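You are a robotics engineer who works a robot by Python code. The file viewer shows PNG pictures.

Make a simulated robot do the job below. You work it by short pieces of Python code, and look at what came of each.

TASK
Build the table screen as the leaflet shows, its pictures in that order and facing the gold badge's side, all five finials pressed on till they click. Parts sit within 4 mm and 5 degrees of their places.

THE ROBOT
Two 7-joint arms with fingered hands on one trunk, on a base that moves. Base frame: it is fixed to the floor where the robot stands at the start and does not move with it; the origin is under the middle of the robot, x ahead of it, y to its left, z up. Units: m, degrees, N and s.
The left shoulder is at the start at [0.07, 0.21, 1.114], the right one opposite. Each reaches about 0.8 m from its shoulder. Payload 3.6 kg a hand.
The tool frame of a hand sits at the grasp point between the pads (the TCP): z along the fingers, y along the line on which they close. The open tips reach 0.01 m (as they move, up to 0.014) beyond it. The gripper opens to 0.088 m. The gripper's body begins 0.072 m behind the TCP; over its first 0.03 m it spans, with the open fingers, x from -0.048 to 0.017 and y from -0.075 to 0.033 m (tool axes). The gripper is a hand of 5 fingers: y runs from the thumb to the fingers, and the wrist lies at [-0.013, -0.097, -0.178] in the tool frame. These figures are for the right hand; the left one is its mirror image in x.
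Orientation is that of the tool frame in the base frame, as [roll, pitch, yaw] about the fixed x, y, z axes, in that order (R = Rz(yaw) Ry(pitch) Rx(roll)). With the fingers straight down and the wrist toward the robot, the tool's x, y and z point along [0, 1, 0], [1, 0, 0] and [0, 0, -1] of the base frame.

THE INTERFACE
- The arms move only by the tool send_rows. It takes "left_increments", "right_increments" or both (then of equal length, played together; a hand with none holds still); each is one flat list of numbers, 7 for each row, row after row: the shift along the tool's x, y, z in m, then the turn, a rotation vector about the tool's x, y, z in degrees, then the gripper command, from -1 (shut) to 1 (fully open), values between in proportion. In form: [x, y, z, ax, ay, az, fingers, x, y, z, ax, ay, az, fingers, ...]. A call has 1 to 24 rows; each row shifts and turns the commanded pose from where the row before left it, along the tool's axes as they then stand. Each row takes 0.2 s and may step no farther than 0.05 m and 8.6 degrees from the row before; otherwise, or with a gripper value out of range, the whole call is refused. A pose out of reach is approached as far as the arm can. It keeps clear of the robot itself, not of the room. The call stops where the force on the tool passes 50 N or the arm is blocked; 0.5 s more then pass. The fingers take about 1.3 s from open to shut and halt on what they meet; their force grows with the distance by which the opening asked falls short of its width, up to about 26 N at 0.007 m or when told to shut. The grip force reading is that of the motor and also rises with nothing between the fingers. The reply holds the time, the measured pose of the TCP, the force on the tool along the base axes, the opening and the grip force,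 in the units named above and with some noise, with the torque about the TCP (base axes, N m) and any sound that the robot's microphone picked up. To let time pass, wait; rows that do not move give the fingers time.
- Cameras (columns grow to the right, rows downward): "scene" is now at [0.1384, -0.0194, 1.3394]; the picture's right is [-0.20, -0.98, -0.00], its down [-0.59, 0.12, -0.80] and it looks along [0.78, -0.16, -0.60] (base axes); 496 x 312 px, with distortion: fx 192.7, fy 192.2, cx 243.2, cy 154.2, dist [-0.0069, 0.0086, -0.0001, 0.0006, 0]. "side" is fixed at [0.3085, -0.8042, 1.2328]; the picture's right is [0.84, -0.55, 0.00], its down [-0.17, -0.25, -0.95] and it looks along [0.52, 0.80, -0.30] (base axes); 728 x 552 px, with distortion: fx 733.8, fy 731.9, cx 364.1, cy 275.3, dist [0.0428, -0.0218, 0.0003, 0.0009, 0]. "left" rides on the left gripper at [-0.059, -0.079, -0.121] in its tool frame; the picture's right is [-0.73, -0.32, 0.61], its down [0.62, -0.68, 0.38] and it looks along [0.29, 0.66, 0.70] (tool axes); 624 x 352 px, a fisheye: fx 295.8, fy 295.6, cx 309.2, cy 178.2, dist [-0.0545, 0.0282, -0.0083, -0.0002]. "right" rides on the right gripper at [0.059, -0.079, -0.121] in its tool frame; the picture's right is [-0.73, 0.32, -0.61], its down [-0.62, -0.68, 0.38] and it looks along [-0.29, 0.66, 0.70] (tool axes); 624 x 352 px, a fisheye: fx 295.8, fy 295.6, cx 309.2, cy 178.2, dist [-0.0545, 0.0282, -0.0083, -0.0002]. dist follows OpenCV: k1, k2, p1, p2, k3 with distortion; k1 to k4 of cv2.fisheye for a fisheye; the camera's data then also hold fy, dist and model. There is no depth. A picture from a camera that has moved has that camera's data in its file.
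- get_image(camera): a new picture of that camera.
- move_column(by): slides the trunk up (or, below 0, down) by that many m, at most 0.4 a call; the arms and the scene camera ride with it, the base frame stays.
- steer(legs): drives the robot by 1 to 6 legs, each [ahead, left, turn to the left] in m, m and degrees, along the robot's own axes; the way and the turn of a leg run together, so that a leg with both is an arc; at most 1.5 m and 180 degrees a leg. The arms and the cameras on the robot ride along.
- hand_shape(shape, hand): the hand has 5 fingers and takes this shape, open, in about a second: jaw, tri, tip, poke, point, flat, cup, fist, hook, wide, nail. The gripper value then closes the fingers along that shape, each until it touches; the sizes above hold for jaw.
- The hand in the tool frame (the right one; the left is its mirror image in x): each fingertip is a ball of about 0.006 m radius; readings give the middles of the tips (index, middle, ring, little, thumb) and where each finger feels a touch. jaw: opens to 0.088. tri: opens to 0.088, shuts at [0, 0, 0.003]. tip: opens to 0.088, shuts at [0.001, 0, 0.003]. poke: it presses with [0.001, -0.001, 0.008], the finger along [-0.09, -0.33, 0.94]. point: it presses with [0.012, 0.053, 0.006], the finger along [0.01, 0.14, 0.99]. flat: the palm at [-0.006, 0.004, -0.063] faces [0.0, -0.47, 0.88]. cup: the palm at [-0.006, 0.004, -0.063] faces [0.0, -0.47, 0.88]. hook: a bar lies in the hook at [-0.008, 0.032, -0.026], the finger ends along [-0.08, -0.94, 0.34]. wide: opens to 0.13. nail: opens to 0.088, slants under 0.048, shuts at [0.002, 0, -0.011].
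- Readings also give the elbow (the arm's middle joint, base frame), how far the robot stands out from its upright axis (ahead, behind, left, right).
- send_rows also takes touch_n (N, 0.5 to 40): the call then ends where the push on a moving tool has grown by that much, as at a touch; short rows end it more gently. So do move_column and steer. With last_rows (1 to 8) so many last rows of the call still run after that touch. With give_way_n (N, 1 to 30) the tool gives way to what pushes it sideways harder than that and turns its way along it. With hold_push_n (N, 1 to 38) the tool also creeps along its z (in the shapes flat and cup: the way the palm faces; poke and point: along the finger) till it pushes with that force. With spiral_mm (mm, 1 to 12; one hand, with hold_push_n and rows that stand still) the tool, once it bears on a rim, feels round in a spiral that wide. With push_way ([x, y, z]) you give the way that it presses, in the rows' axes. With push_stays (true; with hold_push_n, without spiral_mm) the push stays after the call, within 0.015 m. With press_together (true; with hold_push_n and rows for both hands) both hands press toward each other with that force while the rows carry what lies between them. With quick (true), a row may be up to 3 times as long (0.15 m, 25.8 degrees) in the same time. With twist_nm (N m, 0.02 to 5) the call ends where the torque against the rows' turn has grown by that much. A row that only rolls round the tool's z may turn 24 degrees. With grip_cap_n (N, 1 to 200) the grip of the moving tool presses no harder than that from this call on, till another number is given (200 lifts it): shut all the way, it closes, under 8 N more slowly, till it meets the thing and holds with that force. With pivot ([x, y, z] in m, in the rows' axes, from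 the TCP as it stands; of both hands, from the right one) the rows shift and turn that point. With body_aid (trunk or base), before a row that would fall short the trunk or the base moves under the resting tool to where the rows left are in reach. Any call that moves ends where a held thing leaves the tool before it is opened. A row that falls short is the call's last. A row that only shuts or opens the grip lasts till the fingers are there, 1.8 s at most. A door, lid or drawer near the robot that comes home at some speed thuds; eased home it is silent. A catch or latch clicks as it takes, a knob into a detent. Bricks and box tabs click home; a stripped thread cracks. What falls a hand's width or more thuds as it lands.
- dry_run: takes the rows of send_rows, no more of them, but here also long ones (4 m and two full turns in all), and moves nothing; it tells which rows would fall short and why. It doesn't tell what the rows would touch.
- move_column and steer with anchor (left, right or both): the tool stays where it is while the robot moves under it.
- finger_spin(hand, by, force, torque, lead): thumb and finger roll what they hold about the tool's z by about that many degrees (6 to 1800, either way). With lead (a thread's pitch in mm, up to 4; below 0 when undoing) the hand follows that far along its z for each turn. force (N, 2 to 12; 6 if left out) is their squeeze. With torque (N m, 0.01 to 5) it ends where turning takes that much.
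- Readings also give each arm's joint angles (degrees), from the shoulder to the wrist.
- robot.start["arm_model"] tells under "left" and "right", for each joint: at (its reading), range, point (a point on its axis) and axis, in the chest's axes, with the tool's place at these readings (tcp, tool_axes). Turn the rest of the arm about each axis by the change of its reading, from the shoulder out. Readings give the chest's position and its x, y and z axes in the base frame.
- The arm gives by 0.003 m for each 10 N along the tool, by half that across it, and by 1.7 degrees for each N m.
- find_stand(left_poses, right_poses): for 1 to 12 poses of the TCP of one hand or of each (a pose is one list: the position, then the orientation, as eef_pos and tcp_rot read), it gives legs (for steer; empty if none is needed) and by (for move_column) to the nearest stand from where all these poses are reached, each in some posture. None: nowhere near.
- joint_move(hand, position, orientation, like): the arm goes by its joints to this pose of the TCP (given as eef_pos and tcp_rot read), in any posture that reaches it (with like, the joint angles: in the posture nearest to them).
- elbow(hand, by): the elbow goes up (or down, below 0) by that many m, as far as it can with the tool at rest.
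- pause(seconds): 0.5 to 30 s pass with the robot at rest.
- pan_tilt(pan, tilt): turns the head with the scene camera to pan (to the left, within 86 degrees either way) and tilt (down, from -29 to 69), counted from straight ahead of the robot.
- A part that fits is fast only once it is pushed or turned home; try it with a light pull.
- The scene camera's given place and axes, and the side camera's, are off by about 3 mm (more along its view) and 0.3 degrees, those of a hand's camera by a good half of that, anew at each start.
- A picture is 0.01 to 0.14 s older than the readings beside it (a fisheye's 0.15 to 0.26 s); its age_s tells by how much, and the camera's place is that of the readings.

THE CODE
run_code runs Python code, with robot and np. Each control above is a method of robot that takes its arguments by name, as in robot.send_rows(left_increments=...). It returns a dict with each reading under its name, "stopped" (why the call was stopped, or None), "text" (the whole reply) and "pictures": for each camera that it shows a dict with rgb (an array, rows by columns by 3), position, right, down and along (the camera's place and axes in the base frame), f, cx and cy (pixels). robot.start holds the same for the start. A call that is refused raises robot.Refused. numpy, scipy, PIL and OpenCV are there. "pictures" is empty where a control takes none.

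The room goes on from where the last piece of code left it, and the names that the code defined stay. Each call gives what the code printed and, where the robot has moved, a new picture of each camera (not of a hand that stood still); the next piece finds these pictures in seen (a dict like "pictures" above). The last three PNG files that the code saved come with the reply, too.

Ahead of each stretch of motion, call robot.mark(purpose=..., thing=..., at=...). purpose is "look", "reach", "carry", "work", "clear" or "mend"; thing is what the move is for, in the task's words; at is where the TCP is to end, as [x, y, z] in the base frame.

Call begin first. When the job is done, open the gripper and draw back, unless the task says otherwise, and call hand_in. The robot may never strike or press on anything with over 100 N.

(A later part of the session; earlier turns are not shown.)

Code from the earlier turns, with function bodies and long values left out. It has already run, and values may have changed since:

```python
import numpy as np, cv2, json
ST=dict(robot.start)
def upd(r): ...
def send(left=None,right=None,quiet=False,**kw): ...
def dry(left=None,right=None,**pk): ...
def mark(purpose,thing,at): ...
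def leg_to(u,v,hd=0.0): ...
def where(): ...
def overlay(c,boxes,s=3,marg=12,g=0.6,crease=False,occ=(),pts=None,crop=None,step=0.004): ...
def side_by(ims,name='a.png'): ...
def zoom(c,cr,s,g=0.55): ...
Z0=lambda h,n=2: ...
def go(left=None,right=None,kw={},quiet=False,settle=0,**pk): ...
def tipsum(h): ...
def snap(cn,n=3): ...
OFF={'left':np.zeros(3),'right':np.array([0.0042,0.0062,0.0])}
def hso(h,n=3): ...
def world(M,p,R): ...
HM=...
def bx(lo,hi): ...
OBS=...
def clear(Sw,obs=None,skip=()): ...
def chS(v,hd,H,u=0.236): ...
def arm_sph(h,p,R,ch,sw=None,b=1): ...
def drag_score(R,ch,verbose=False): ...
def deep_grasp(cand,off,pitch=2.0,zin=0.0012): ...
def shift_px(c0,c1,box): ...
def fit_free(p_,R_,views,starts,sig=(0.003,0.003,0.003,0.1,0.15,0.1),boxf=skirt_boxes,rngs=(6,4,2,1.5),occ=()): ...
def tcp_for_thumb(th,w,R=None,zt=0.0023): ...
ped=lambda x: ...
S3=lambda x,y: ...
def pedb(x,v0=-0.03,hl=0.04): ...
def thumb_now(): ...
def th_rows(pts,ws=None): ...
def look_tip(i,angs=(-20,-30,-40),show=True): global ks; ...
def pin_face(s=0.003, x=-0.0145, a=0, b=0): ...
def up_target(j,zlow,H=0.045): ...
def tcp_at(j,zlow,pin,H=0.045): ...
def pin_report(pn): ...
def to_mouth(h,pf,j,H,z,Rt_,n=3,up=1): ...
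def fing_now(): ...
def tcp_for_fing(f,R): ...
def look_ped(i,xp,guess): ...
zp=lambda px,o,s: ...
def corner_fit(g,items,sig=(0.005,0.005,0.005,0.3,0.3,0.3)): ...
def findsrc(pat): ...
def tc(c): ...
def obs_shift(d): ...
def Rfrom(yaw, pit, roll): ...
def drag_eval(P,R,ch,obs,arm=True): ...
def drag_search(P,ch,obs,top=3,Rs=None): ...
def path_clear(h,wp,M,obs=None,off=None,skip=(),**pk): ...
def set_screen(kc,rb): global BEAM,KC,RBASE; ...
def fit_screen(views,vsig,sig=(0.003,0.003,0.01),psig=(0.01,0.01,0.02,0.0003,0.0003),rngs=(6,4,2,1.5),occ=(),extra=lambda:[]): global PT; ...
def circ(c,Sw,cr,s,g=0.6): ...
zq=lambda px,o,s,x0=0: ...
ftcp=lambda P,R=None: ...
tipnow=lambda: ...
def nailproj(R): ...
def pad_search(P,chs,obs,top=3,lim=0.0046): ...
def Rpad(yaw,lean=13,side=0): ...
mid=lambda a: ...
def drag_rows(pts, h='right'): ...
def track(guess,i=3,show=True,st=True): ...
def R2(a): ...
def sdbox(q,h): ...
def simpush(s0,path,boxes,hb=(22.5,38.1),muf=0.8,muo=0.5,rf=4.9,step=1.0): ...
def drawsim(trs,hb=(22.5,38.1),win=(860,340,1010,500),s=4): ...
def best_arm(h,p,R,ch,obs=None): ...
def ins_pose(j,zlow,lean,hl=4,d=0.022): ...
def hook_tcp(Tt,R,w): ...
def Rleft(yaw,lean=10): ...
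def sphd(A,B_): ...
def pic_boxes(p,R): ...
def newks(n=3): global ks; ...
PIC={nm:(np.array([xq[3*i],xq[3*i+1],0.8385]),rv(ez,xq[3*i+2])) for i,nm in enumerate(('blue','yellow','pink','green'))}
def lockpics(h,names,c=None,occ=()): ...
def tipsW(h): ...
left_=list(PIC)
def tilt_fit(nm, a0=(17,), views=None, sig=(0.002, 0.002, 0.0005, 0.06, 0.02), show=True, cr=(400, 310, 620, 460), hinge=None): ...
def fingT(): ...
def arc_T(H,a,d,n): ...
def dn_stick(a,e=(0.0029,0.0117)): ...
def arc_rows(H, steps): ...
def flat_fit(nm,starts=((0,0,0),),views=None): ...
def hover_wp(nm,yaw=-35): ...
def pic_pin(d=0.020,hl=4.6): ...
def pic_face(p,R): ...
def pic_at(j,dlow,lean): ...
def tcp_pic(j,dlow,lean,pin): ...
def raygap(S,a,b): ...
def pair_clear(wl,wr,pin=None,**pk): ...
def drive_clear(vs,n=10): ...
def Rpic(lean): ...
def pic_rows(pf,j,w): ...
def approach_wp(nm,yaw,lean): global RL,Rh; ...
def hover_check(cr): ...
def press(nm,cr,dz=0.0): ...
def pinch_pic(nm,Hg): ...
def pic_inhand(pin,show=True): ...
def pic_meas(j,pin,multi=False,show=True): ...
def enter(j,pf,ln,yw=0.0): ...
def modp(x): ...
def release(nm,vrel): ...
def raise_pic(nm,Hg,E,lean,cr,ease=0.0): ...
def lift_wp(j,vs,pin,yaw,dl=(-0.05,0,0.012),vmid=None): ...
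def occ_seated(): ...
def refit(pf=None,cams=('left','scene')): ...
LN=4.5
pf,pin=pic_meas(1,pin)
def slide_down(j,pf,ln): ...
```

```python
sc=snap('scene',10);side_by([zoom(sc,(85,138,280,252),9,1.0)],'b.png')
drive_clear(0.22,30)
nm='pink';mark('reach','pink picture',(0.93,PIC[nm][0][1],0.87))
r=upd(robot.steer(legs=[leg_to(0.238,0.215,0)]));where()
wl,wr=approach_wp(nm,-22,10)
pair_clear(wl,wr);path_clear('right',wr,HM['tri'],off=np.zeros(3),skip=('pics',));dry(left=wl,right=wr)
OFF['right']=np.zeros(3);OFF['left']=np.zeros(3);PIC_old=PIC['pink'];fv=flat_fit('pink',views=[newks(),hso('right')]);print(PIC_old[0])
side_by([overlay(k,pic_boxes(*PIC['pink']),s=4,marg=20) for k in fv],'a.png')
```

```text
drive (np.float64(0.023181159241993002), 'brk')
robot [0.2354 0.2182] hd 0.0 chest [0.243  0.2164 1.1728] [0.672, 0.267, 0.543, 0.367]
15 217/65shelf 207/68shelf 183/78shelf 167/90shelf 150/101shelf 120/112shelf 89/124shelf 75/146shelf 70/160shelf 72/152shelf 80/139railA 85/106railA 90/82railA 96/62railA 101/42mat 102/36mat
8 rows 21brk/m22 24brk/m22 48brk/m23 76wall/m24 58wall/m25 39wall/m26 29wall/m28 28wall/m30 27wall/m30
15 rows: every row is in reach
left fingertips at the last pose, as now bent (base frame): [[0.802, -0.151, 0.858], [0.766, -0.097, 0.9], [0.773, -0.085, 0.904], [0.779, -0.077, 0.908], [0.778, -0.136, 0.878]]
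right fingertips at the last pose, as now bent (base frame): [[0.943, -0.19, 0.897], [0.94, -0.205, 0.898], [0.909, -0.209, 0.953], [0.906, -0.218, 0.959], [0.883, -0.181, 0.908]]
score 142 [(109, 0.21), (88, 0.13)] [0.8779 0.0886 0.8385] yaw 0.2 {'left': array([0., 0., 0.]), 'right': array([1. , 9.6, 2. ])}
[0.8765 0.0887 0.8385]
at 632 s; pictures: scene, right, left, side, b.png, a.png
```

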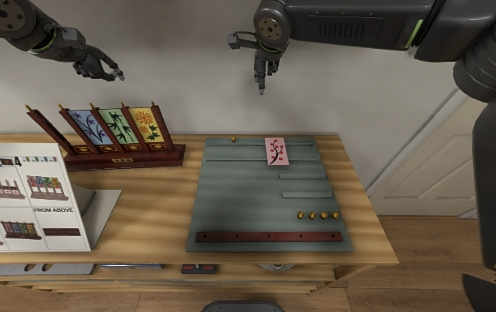

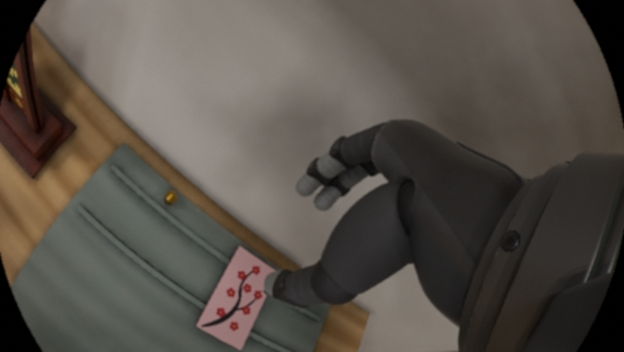

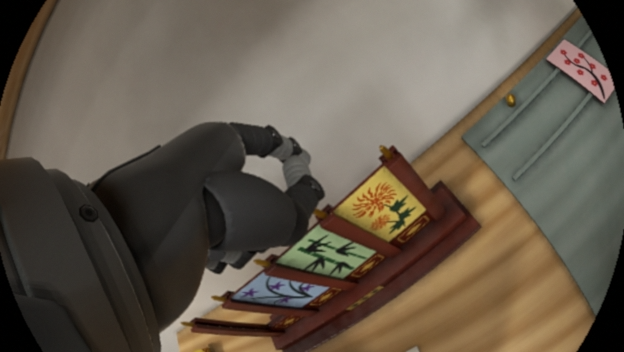

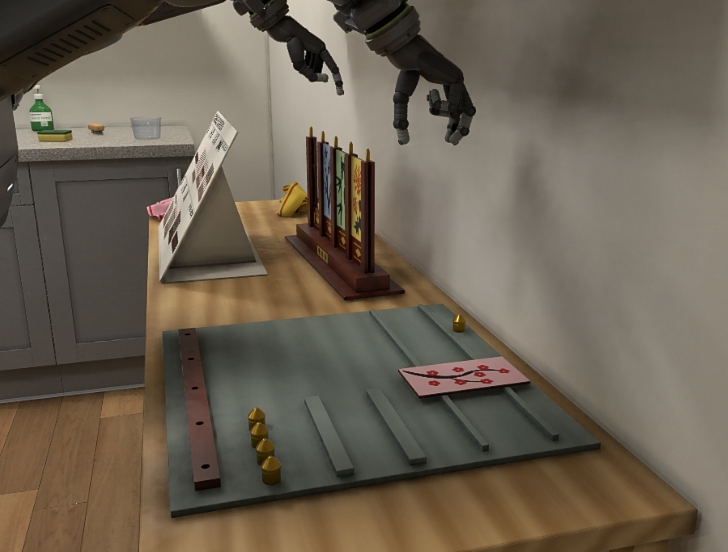

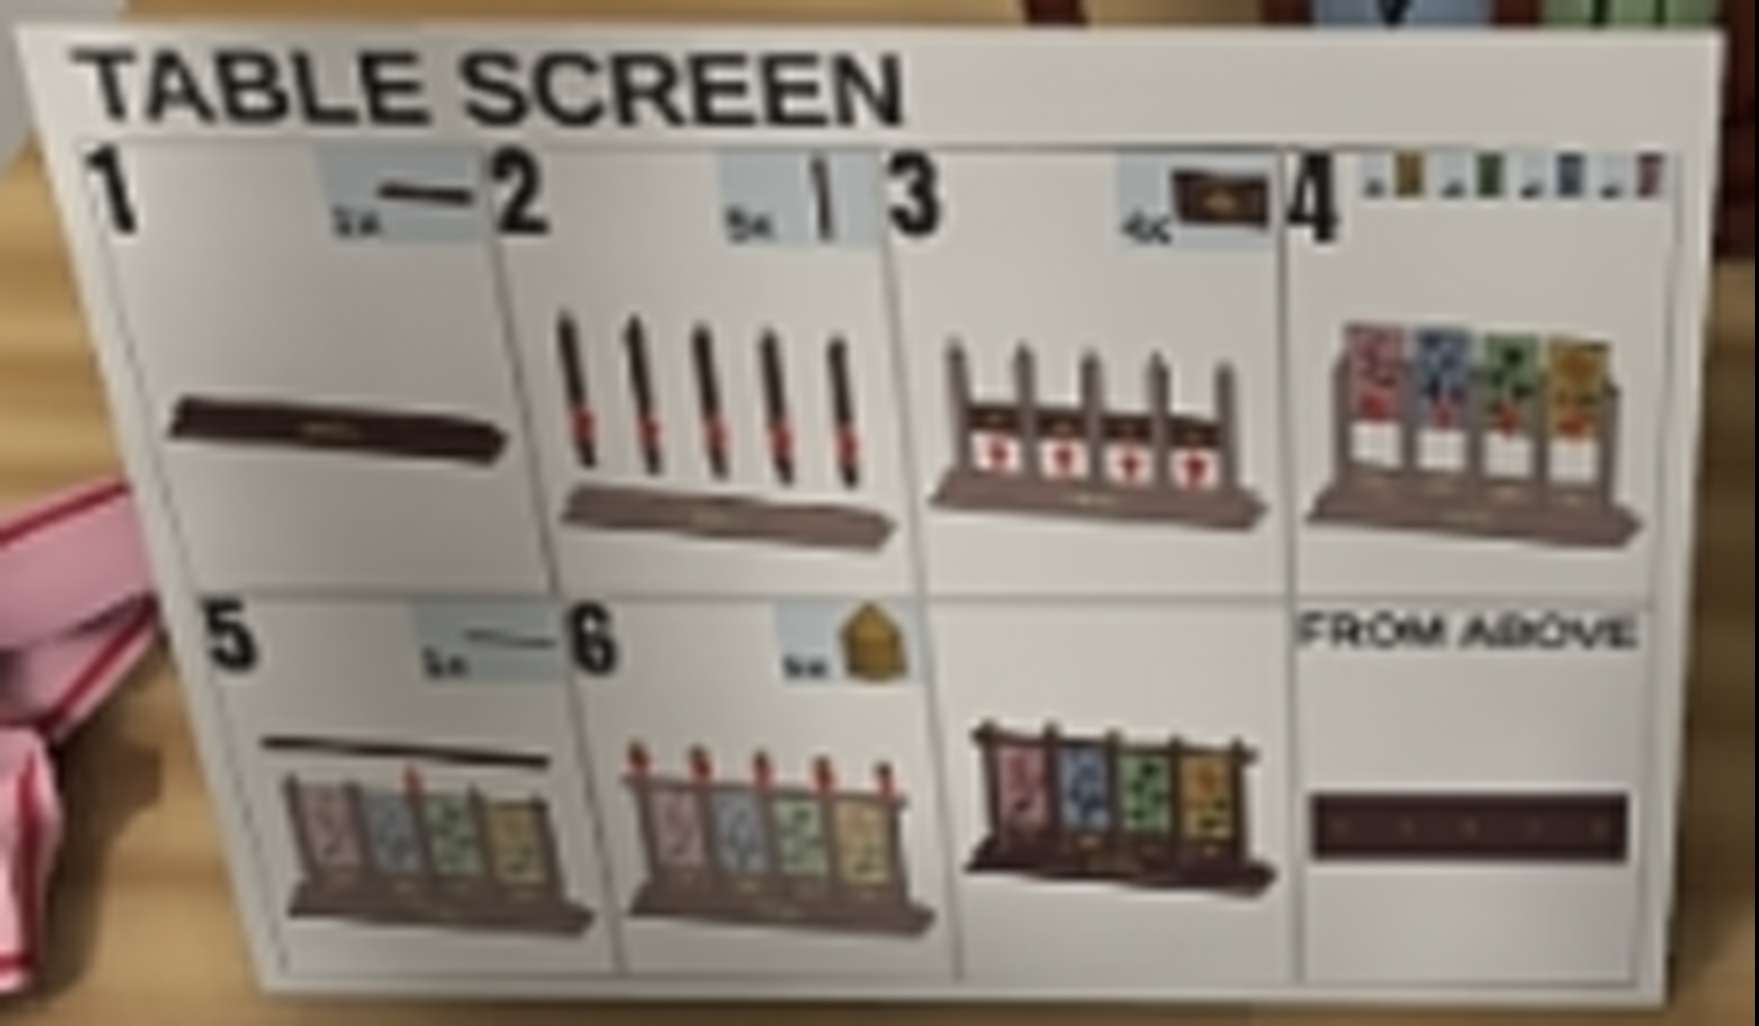

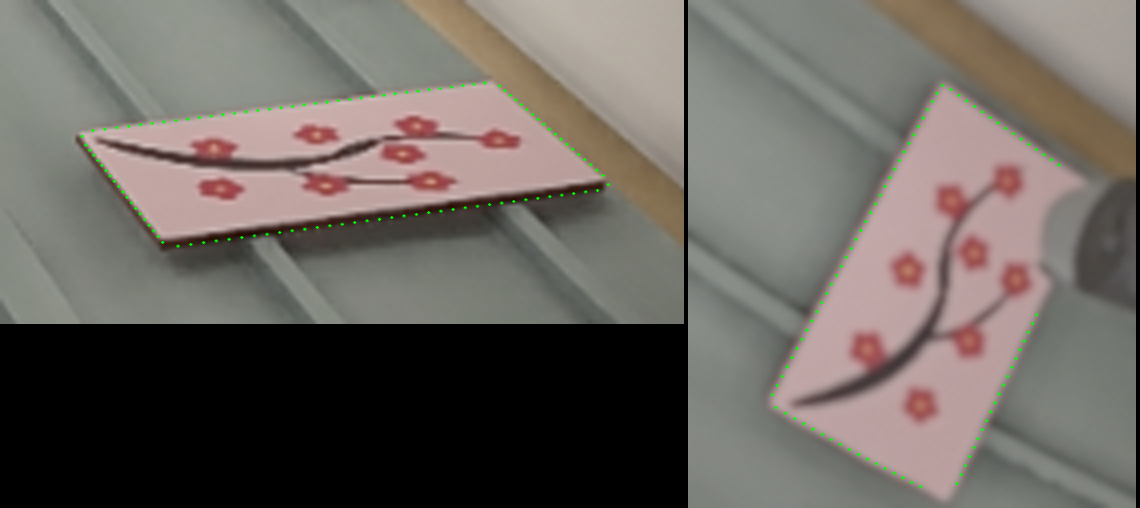

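```python
PIC['pink']=(PIC_old[0]+[0.0003,0,0],PIC_old[1])
r=go(left=wl,right=wr,settle=2)
OFF['right']=np.zeros(3);OFF['left']=np.array([-0.003,0,0])
hover_check((380,300,550,410))
```

```text
t=636.4 stop=None
 l p=[0.7663 0.1266 0.8522] y=[ 0.924 -0.372  0.087] z=[ 0.081 -0.033 -0.996] F=[-1.3 -0.6  0.2] w=0.0807 gf=0  el=[0.62 0.44 1.15] q=89 6 -116 91 39 -54 90
 r p=[0.927  0.0927 0.9058] y=[ 0.985 -0.004 -0.17 ] z=[-0.17  -0.005 -0.985] F=[-0.5 -0.6  0.6] w=0.0477 gf=0  el=[ 0.61 -0.05  1.18] q=94 16 -116 54 89 -51 44
 {'left_mean force': [-0.18, -0.08, 0.06], 'right_mean force': [-0.12, -0.08, 0.09]}
right [(123, 0.04)] OFF [-0.2  1.3  0.8] rot [ 0.01 -0.01 -0.  ]
left [(132, 0.07)] OFF [-5.2  0.1  2.1] rot [ 0.08 -0.17  0.  ]
[0.8076 0.0973 0.8584] [0.9563 0.0943 0.8981]
at 636 s; pictures: scene, right, left, side, b.png, a.png
```

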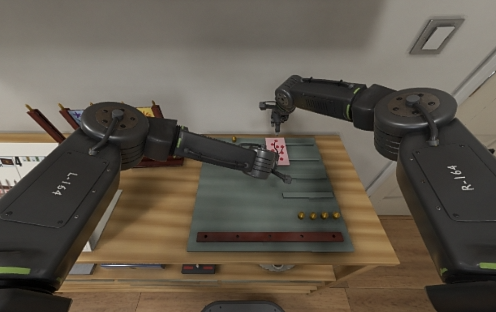

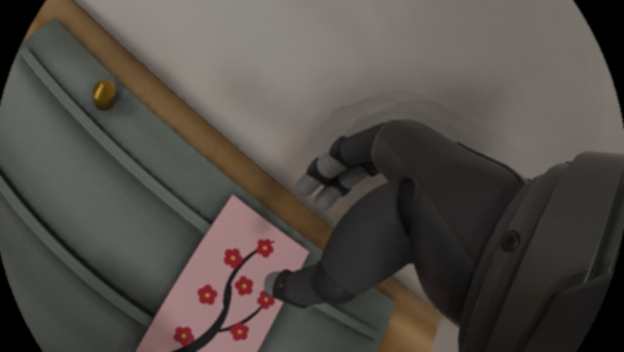

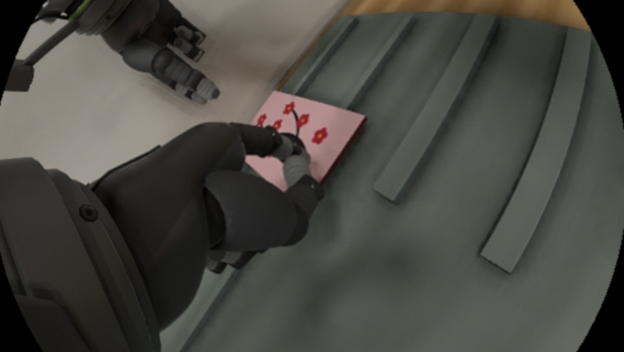

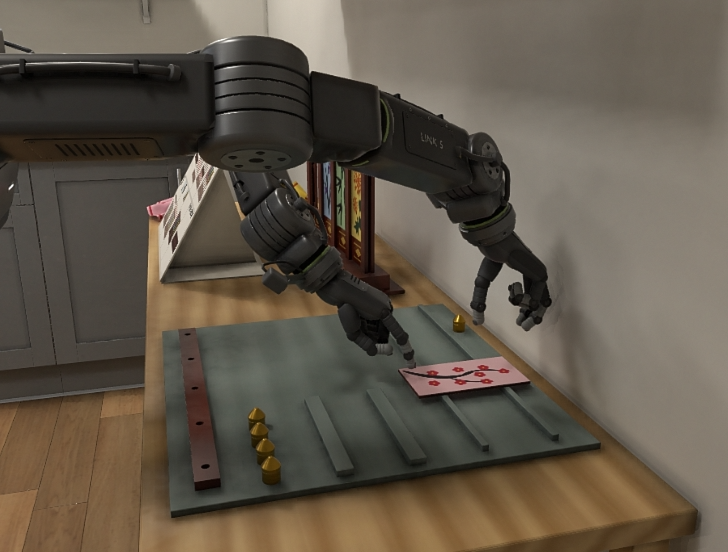

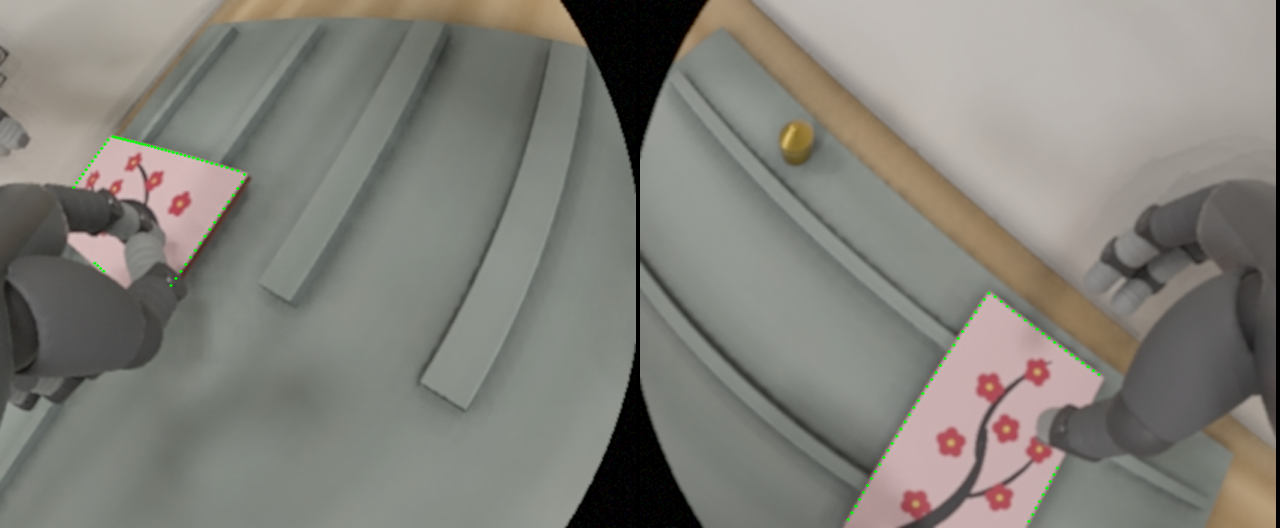

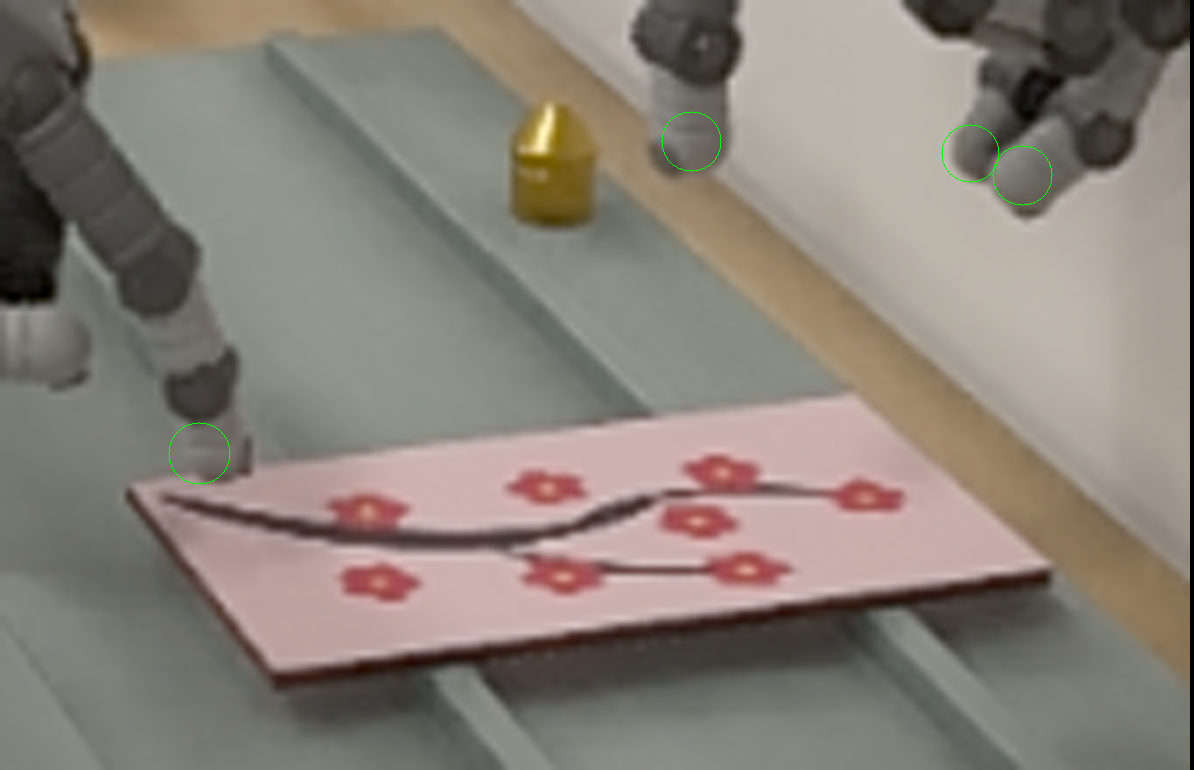

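```python
OFF['left']=OFF['left']+[0.0023,0,-0.0005];OFF['right']=OFF['right']+[0,0,-0.0005]
Hg,al,pp,Rp,E=press('pink',(380,300,550,410))
```

```text
t=638.1 stop=None
 l p=[0.7652 0.1228 0.8335] y=[ 0.925 -0.37   0.089] z=[ 0.083 -0.033 -0.996] F=[-1.2  0.2  2.1] w=0.0000 gf=0 x---- el=[0.61 0.43 1.14] q=86 5 -117 89 37 -53 91
 r p=[0.9253 0.0884 0.8879] y=[ 0.985 -0.004 -0.17 ] z=[-0.17  -0.005 -0.985] F=[-0.2 -0.8  0.4] w=0.0477 gf=0  el=[ 0.61 -0.06  1.17] q=92 17 -117 54 88 -49 44
 {'left_mean force': [-0.41, 0.58, 1.02], 'right_mean force': [-0.13, -0.31, -0.26]}
[0.8101 0.0916 0.8404] [0.9546 0.0901 0.8797]
score 176 [(146, 0.15), (78, 0.04)] hinge [0.8068 0.0882 0.829 ] alpha 17.9 yaw 0.2 edge [0.9428 0.0886 0.8729] OFF [0.4 0.8 1.5]
  tips in picture frame from top edge [[13.0, 8.7, 3.3], [15.2, -6.9, 4.1], [-39.8, 0.1, 32.6]]
at 638 s; pictures: scene, right, left, side, a.png
```

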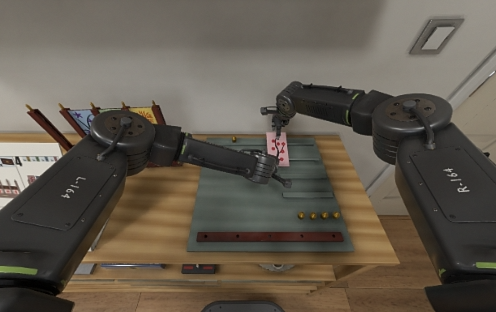

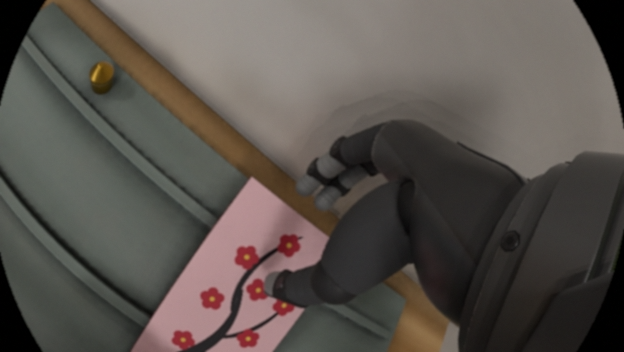

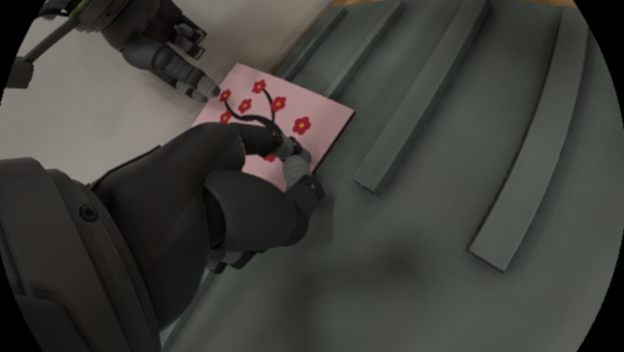

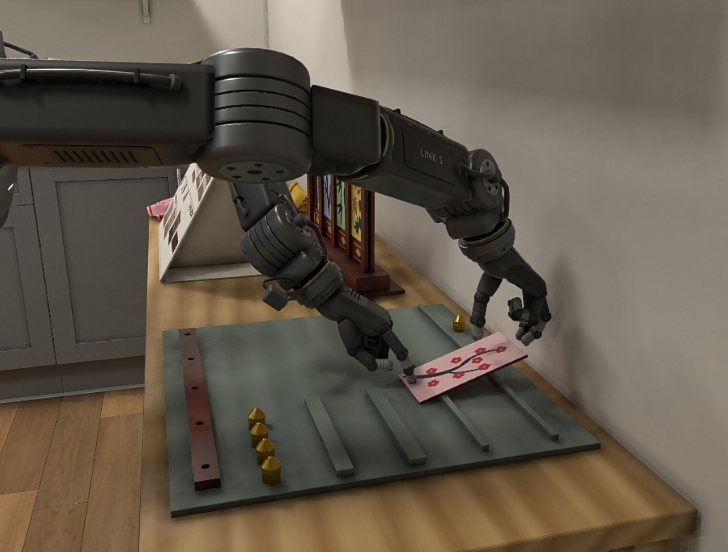

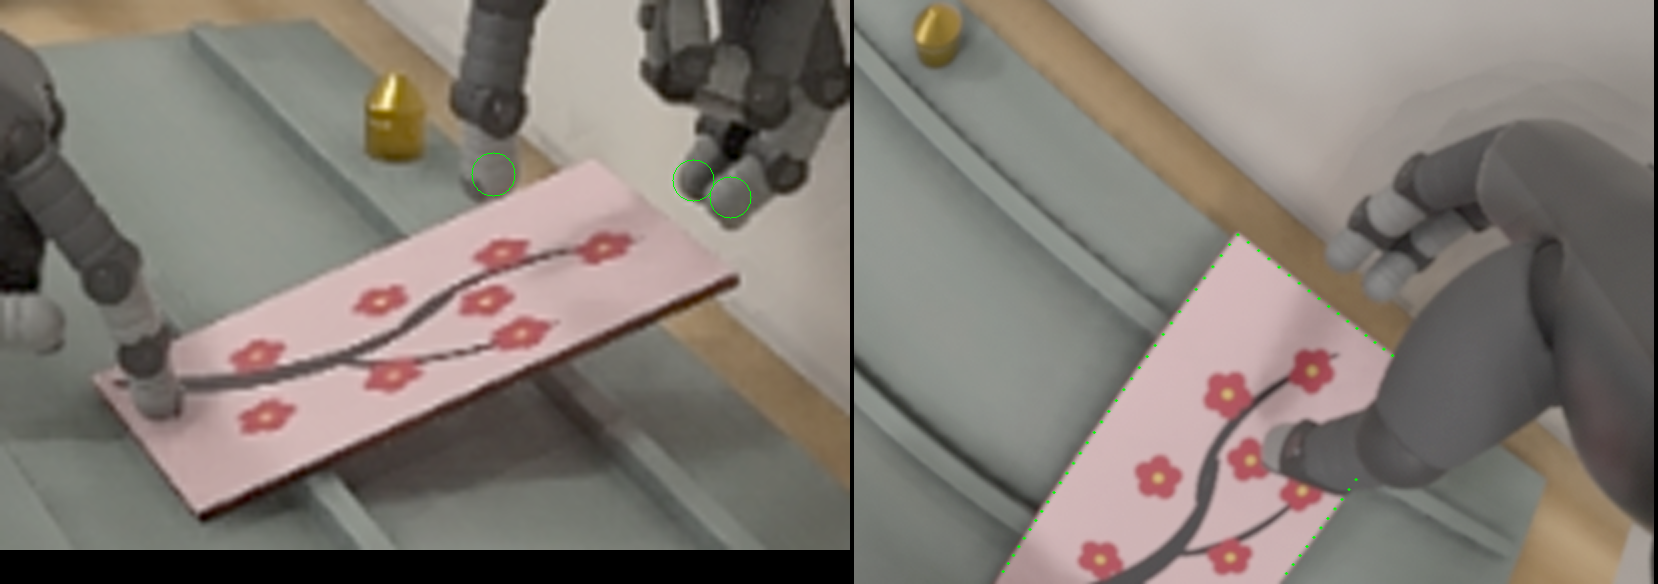

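```python
OFF['right']=np.array([0.0003,0.0008,0.0004])
Hg,al,pp,Rp,E=raise_pic('pink',Hg,np.array([0.9428,0.0886,0.8732]),10,(370,250,550,410))
```

```text
[0.0122 0.001  0.0065]
[-0.004  -0.001  -0.0125]
t=641.9 stop=None
 l p=[0.7567 0.1216 0.8297] y=[ 0.925 -0.37   0.089] z=[ 0.083 -0.033 -0.996] F=[ 0.5  0.6 -1.4] w=0.0809 gf=0  el=[0.62 0.43 1.14] q=86 5 -117 91 36 -54 93
 r p=[0.848  0.0864 0.9435] y=[ 0.993  0.004 -0.118] z=[-0.118  0.005 -0.993] F=[ 0.1 -0.5 -0.2] w=0.0400 gf=0  el=[ 0.58 -0.12  1.24] q=106 30 -122 90 75 -52 67
 {'left_mean force': [-0.15, 0.02, 0.08], 'right_mean force': [-0.31, 0.38, -0.06]}
[0.8    0.0923 0.8367] [0.8745 0.0875 0.9372]
score 179 [(140, 0.18), (91, 0.11)] hinge [0.8094 0.0861 0.8291] alpha 62.5 yaw -0.7 edge [0.8755 0.0852 0.9558] OFF [-0.6 -1.4  2.3]
  tips in picture frame from top edge [[-15.0, 7.3, -5.7], [-16.2, -7.2, -6.4], [-33.9, -1.4, 44.7]]
at 642 s; pictures: scene, right, left, side, a.png
```

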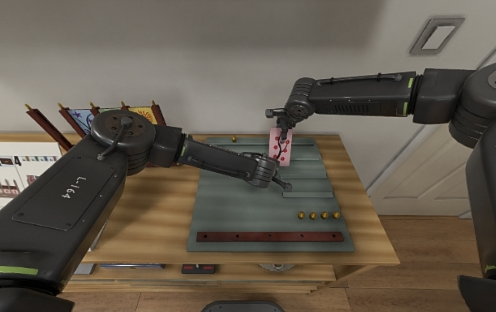

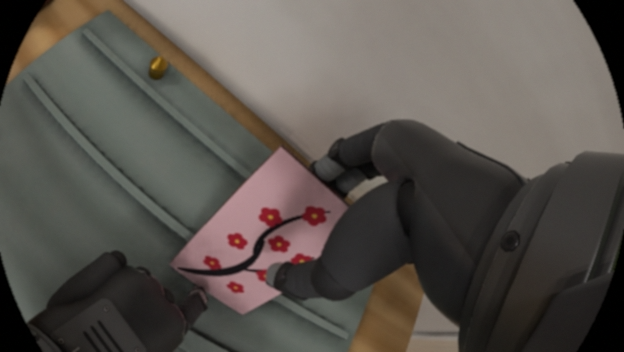

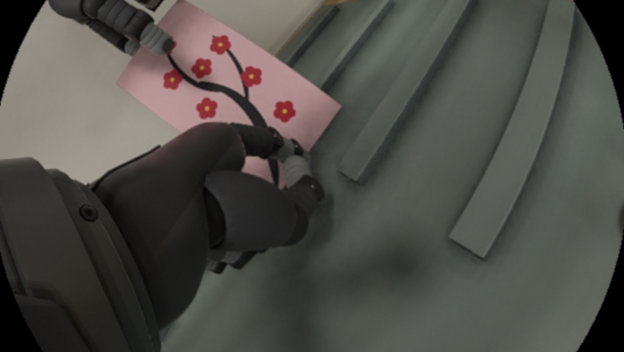

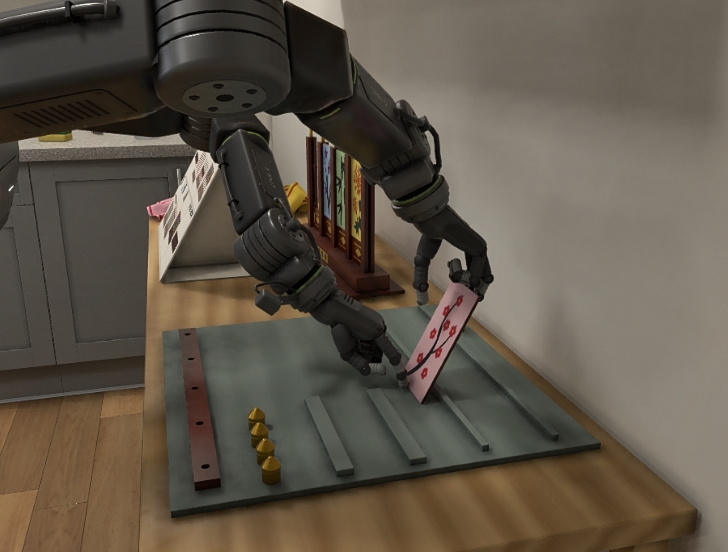

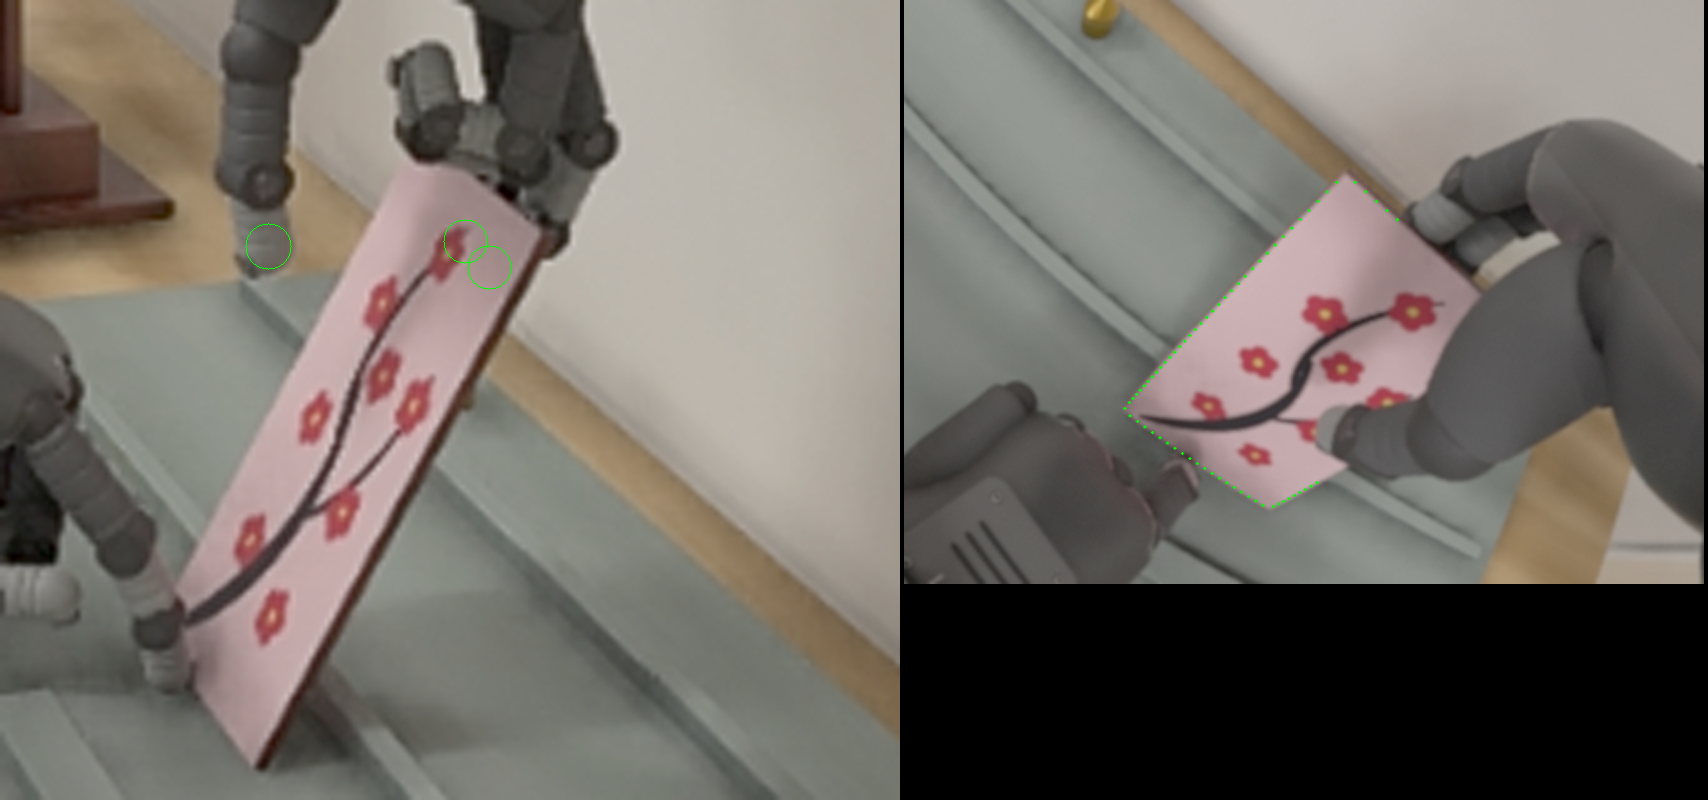

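```python
pin=pinch_pic(nm,Hg-[0,0.001,0]);pf,pin=pic_inhand(pin)
for vs in (0.72,0.76):
    ch=chS(vs,0,1.176,0.236);o=[]
    for dl,ln in (((-0.05,0,0.012),6.5),((0,0,0.008),6),((0,0,-0.04),2),((0,0,-0.125),0)):
        p,R=tcp_pic(0,dl,ln,pin);c_=clear(world(HM['tri'],p,R));o.append(best_arm('right',p,R,ch)+' h%.0f%s'%(c_[0]*1000,c_[1]))
    print(vs,o)
wl,wr=lift_wp(0,0.75,pin,-22);pair_clear(wl,wr,pin);dry(left=wl,right=wr)
```

```text
t=644.8 stop=None
 r p=[0.8157 0.086  0.9515] y=[ 1.    -0.003 -0.002] z=[-0.002 -0.002 -1.   ] F=[0.  0.9 0.5] w=0.0014 gf=12 xx--x el=[ 0.56 -0.15  1.25] q=109 35 -123 104 60 -54 84
644.8 idx [6.7 4.2 3.9] mid [-6.7  4.2  3.3] th [ 0.3 -7.5  1.2] w 1.4 gf 11.7
score 165 [(104, 0.1), (140, 0.25)] in hand moved [ 1.9 -1.8 -6.4] [-0.6  0.1  2.3] sd [0.5 1.2 0.5] [0.1 0.1 0.1]
[0.8125 0.0832 0.9009] (array([ 0.0019, -0.0049,  0.0464]), array([[-0.0045,  0.9992,  0.04  ],
       [ 0.051 ,  0.0402, -0.9979],
       [-0.9987, -0.0024, -0.0512]]))
score 200 [(111, 0.1), (137, 0.13)] in hand moved [-1.   2.1  3.7] [-0.2 -0.2  2.6] sd [0.6 1.4 0.5] [0.1 0.1 0.1]
[0.8114 0.0856 0.9022] [ 0.001  -0.0028  0.0501]
0.72 ['L0.47 m26 sw140 80shelf h72shelf', 'L0.51 m25 sw135 37shelf h29shelf', 'L0.52 m25 sw130 58shelf h50shelf', 'L0.51 m25 sw125 110leaflet h7pin1']
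0.76 ['L0.45 m26 sw135 80shelf h72shelf', 'L0.49 m25 sw130 37shelf h29shelf', 'L0.50 m27 sw130 58shelf h50shelf', 'L0.49 m27 sw125 111leaflet h7pin1']
14 52/13mat/p9 51/20mat/p13 53/54mat/p25 62/93mat/p36 68/128mat/p42 71/154shelf/p51 75/164shelf/p64 79/179shelf/p77 68/154shelf/p91 63/133shelf/p108 69/117shelf/p129 82/101shelf/p151 101/85shelf/p176 124/70shelf/p189 131/66shelf/p194
14 rows: every row is in reach
left fingertips at the last pose, as now bent (base frame): [[0.946, 0.246, 1.155], [0.897, 0.282, 1.203], [0.899, 0.295, 1.207], [0.902, 0.304, 1.211], [0.92, 0.25, 1.178]]
right fingertips at the last pose, as now bent (base frame): [[0.837, 0.015, 1.175], [0.834, 0.001, 1.175], [0.814, -0.009, 1.227], [0.811, -0.017, 1.231], [0.824, 0.01, 1.174]]
at 645 s; pictures: scene, right, side, a.png, b.png
```

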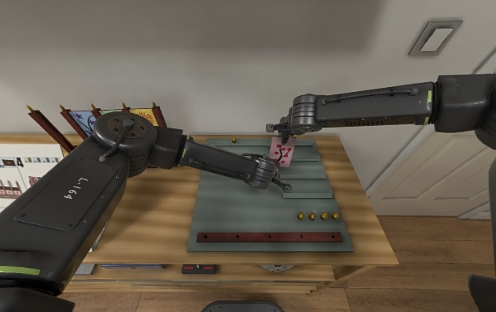

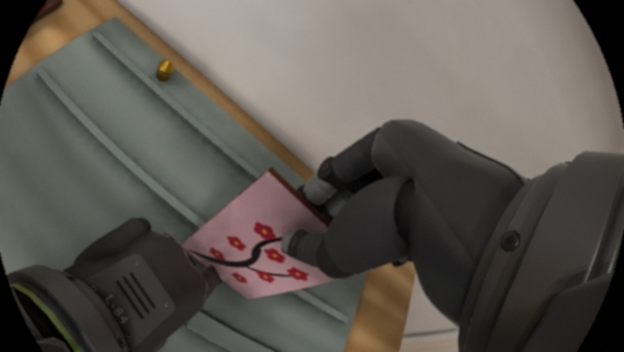

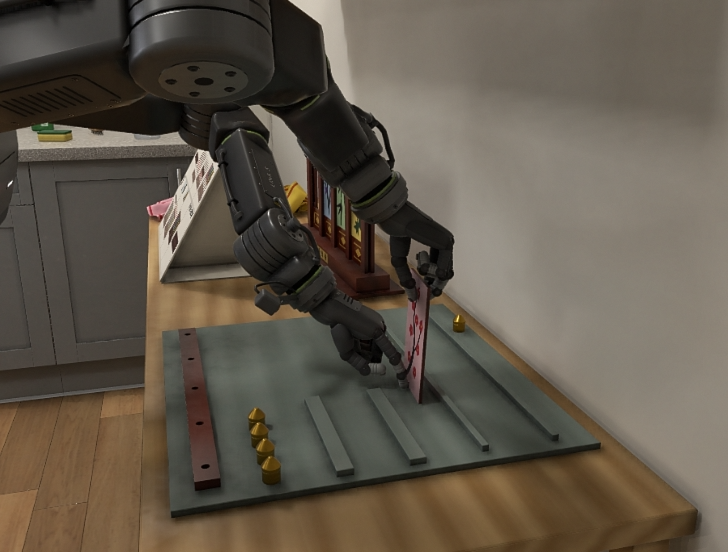

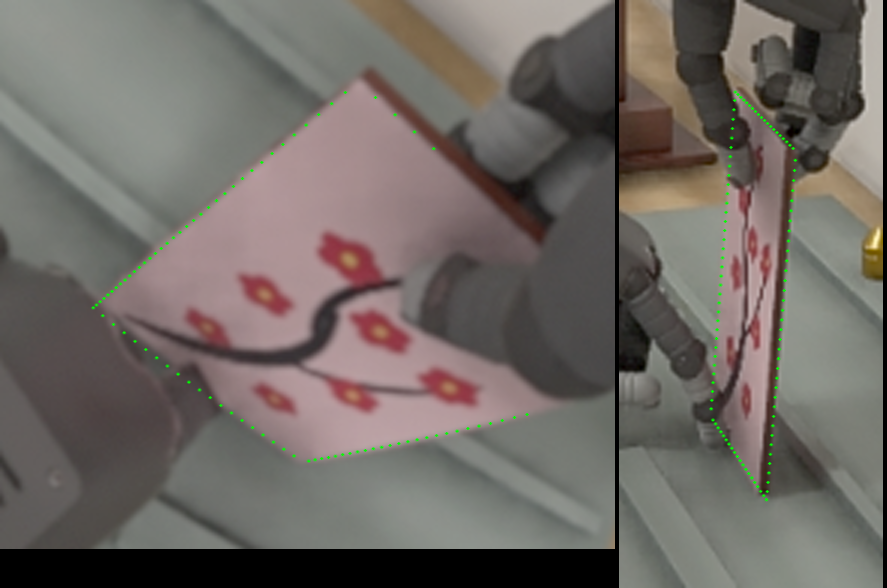

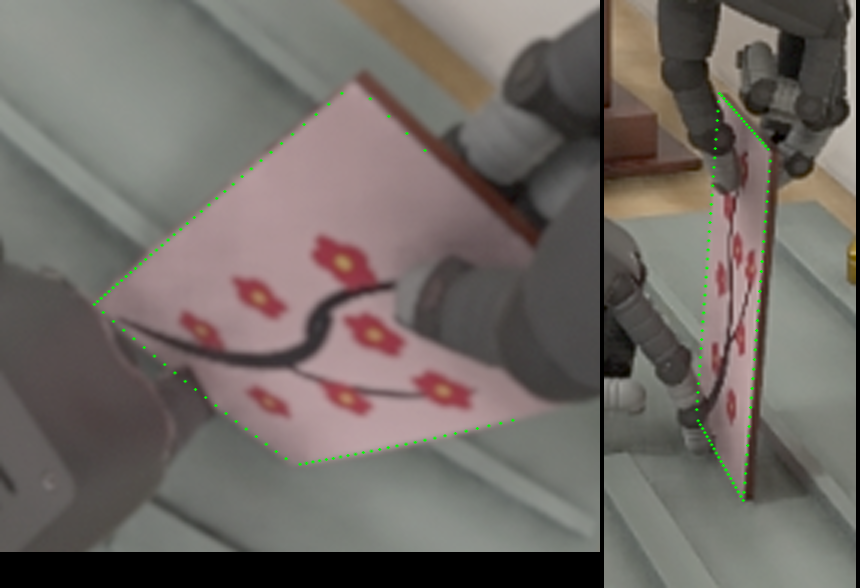

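```python
print(OBS['brk'],OBS['shelf'])
wl,wr=lift_wp(0,0.73,pin,-22)
mark('carry','pink picture',tcp_pic(0,(0,0,-0.12),0,pin)[0])
r=go(left=wl,right=wr);tipsum('right');left_.remove(nm);drive_clear(0.73,30)
assert not r['stopped'] and ST['right_finger_force']>8
r=upd(robot.steer(legs=[leg_to(0.236,0.73,0)]));where();tipsum('right')
pf,pin=pic_meas(0,pin,True);print(pin)
```

```text
(array([0.905, 0.12 , 1.371]), array([[1., 0., 0.],
       [0., 1., 0.],
       [0., 0., 1.]]), array([0.105, 0.02 , 0.019])) (array([0.8925, 0.6   , 1.402 ]), array([[1., 0., 0.],
       [0., 1., 0.],
       [0., 0., 1.]]), array([0.1175, 0.7   , 0.018 ]))
t=648.9 stop=None
 l p=[0.7768 0.5279 1.1528] y=[ 1.    -0.009 -0.003] z=[-0.004 -0.002 -1.   ] F=[ 0.  -0.7 -0.2] w=0.0809 gf=0  el=[0.44 0.69 1.27] q=128 64 -110 104 86 -72 39
 r p=[0.7897 0.279  1.1765] y=[0.978 0.138 0.155] z=[ 0.155  0.009 -0.988] F=[ 0.4 -0.9 -0.5] w=0.0004 gf=12 xx--x el=[ 0.55 -0.02  1.36] q=128 11 -106 92 82 -68 77
648.9 idx [6.4 6.  2.6] mid [-6.7  4.2  3.3] th [ 0.9 -5.1  2.4] w 0.4 gf 11.8
drive (np.float64(0.06428340146543216), 'shelf')
robot [0.23   0.7255] hd 0.8 chest [0.2377 0.7261 1.1784] [0.599, 0.267, 0.546, 0.306]
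652.3 idx [8.5 4.2 3. ] mid [-6.7  4.2  3.3] th [-0.3 -7.3  1.9] w 0.8 gf 11.9
score 86 [(112, 0.16)] in hand moved [ 2.2 -1.1 -0.2] [ 0.9  1.1 -0.1] sd [0.6 0.1 0.3] [0.3 0.1 0.1]
score 942 [(452, 0.5), (1240, 0.29)] in hand moved [-0.2  0.5  1.1] [ 0.2 -0.   0.3] sd [0.2 0.3 0.2] [0.2 0.1 0.1]
  off right [ 1.3 -0.9  1.3]
lower edge err mm [-56.1   2.8  10. ] deg [ 0.5 -4.6  0.5]
(array([ 0.0029, -0.0034,  0.051 ]), array([[-0.0228,  0.9959,  0.0873],
       [ 0.0664,  0.0886, -0.9938],
       [-0.9975, -0.0168, -0.0682]]))
at 652 s; pictures: scene, right, left, side, a.png
```

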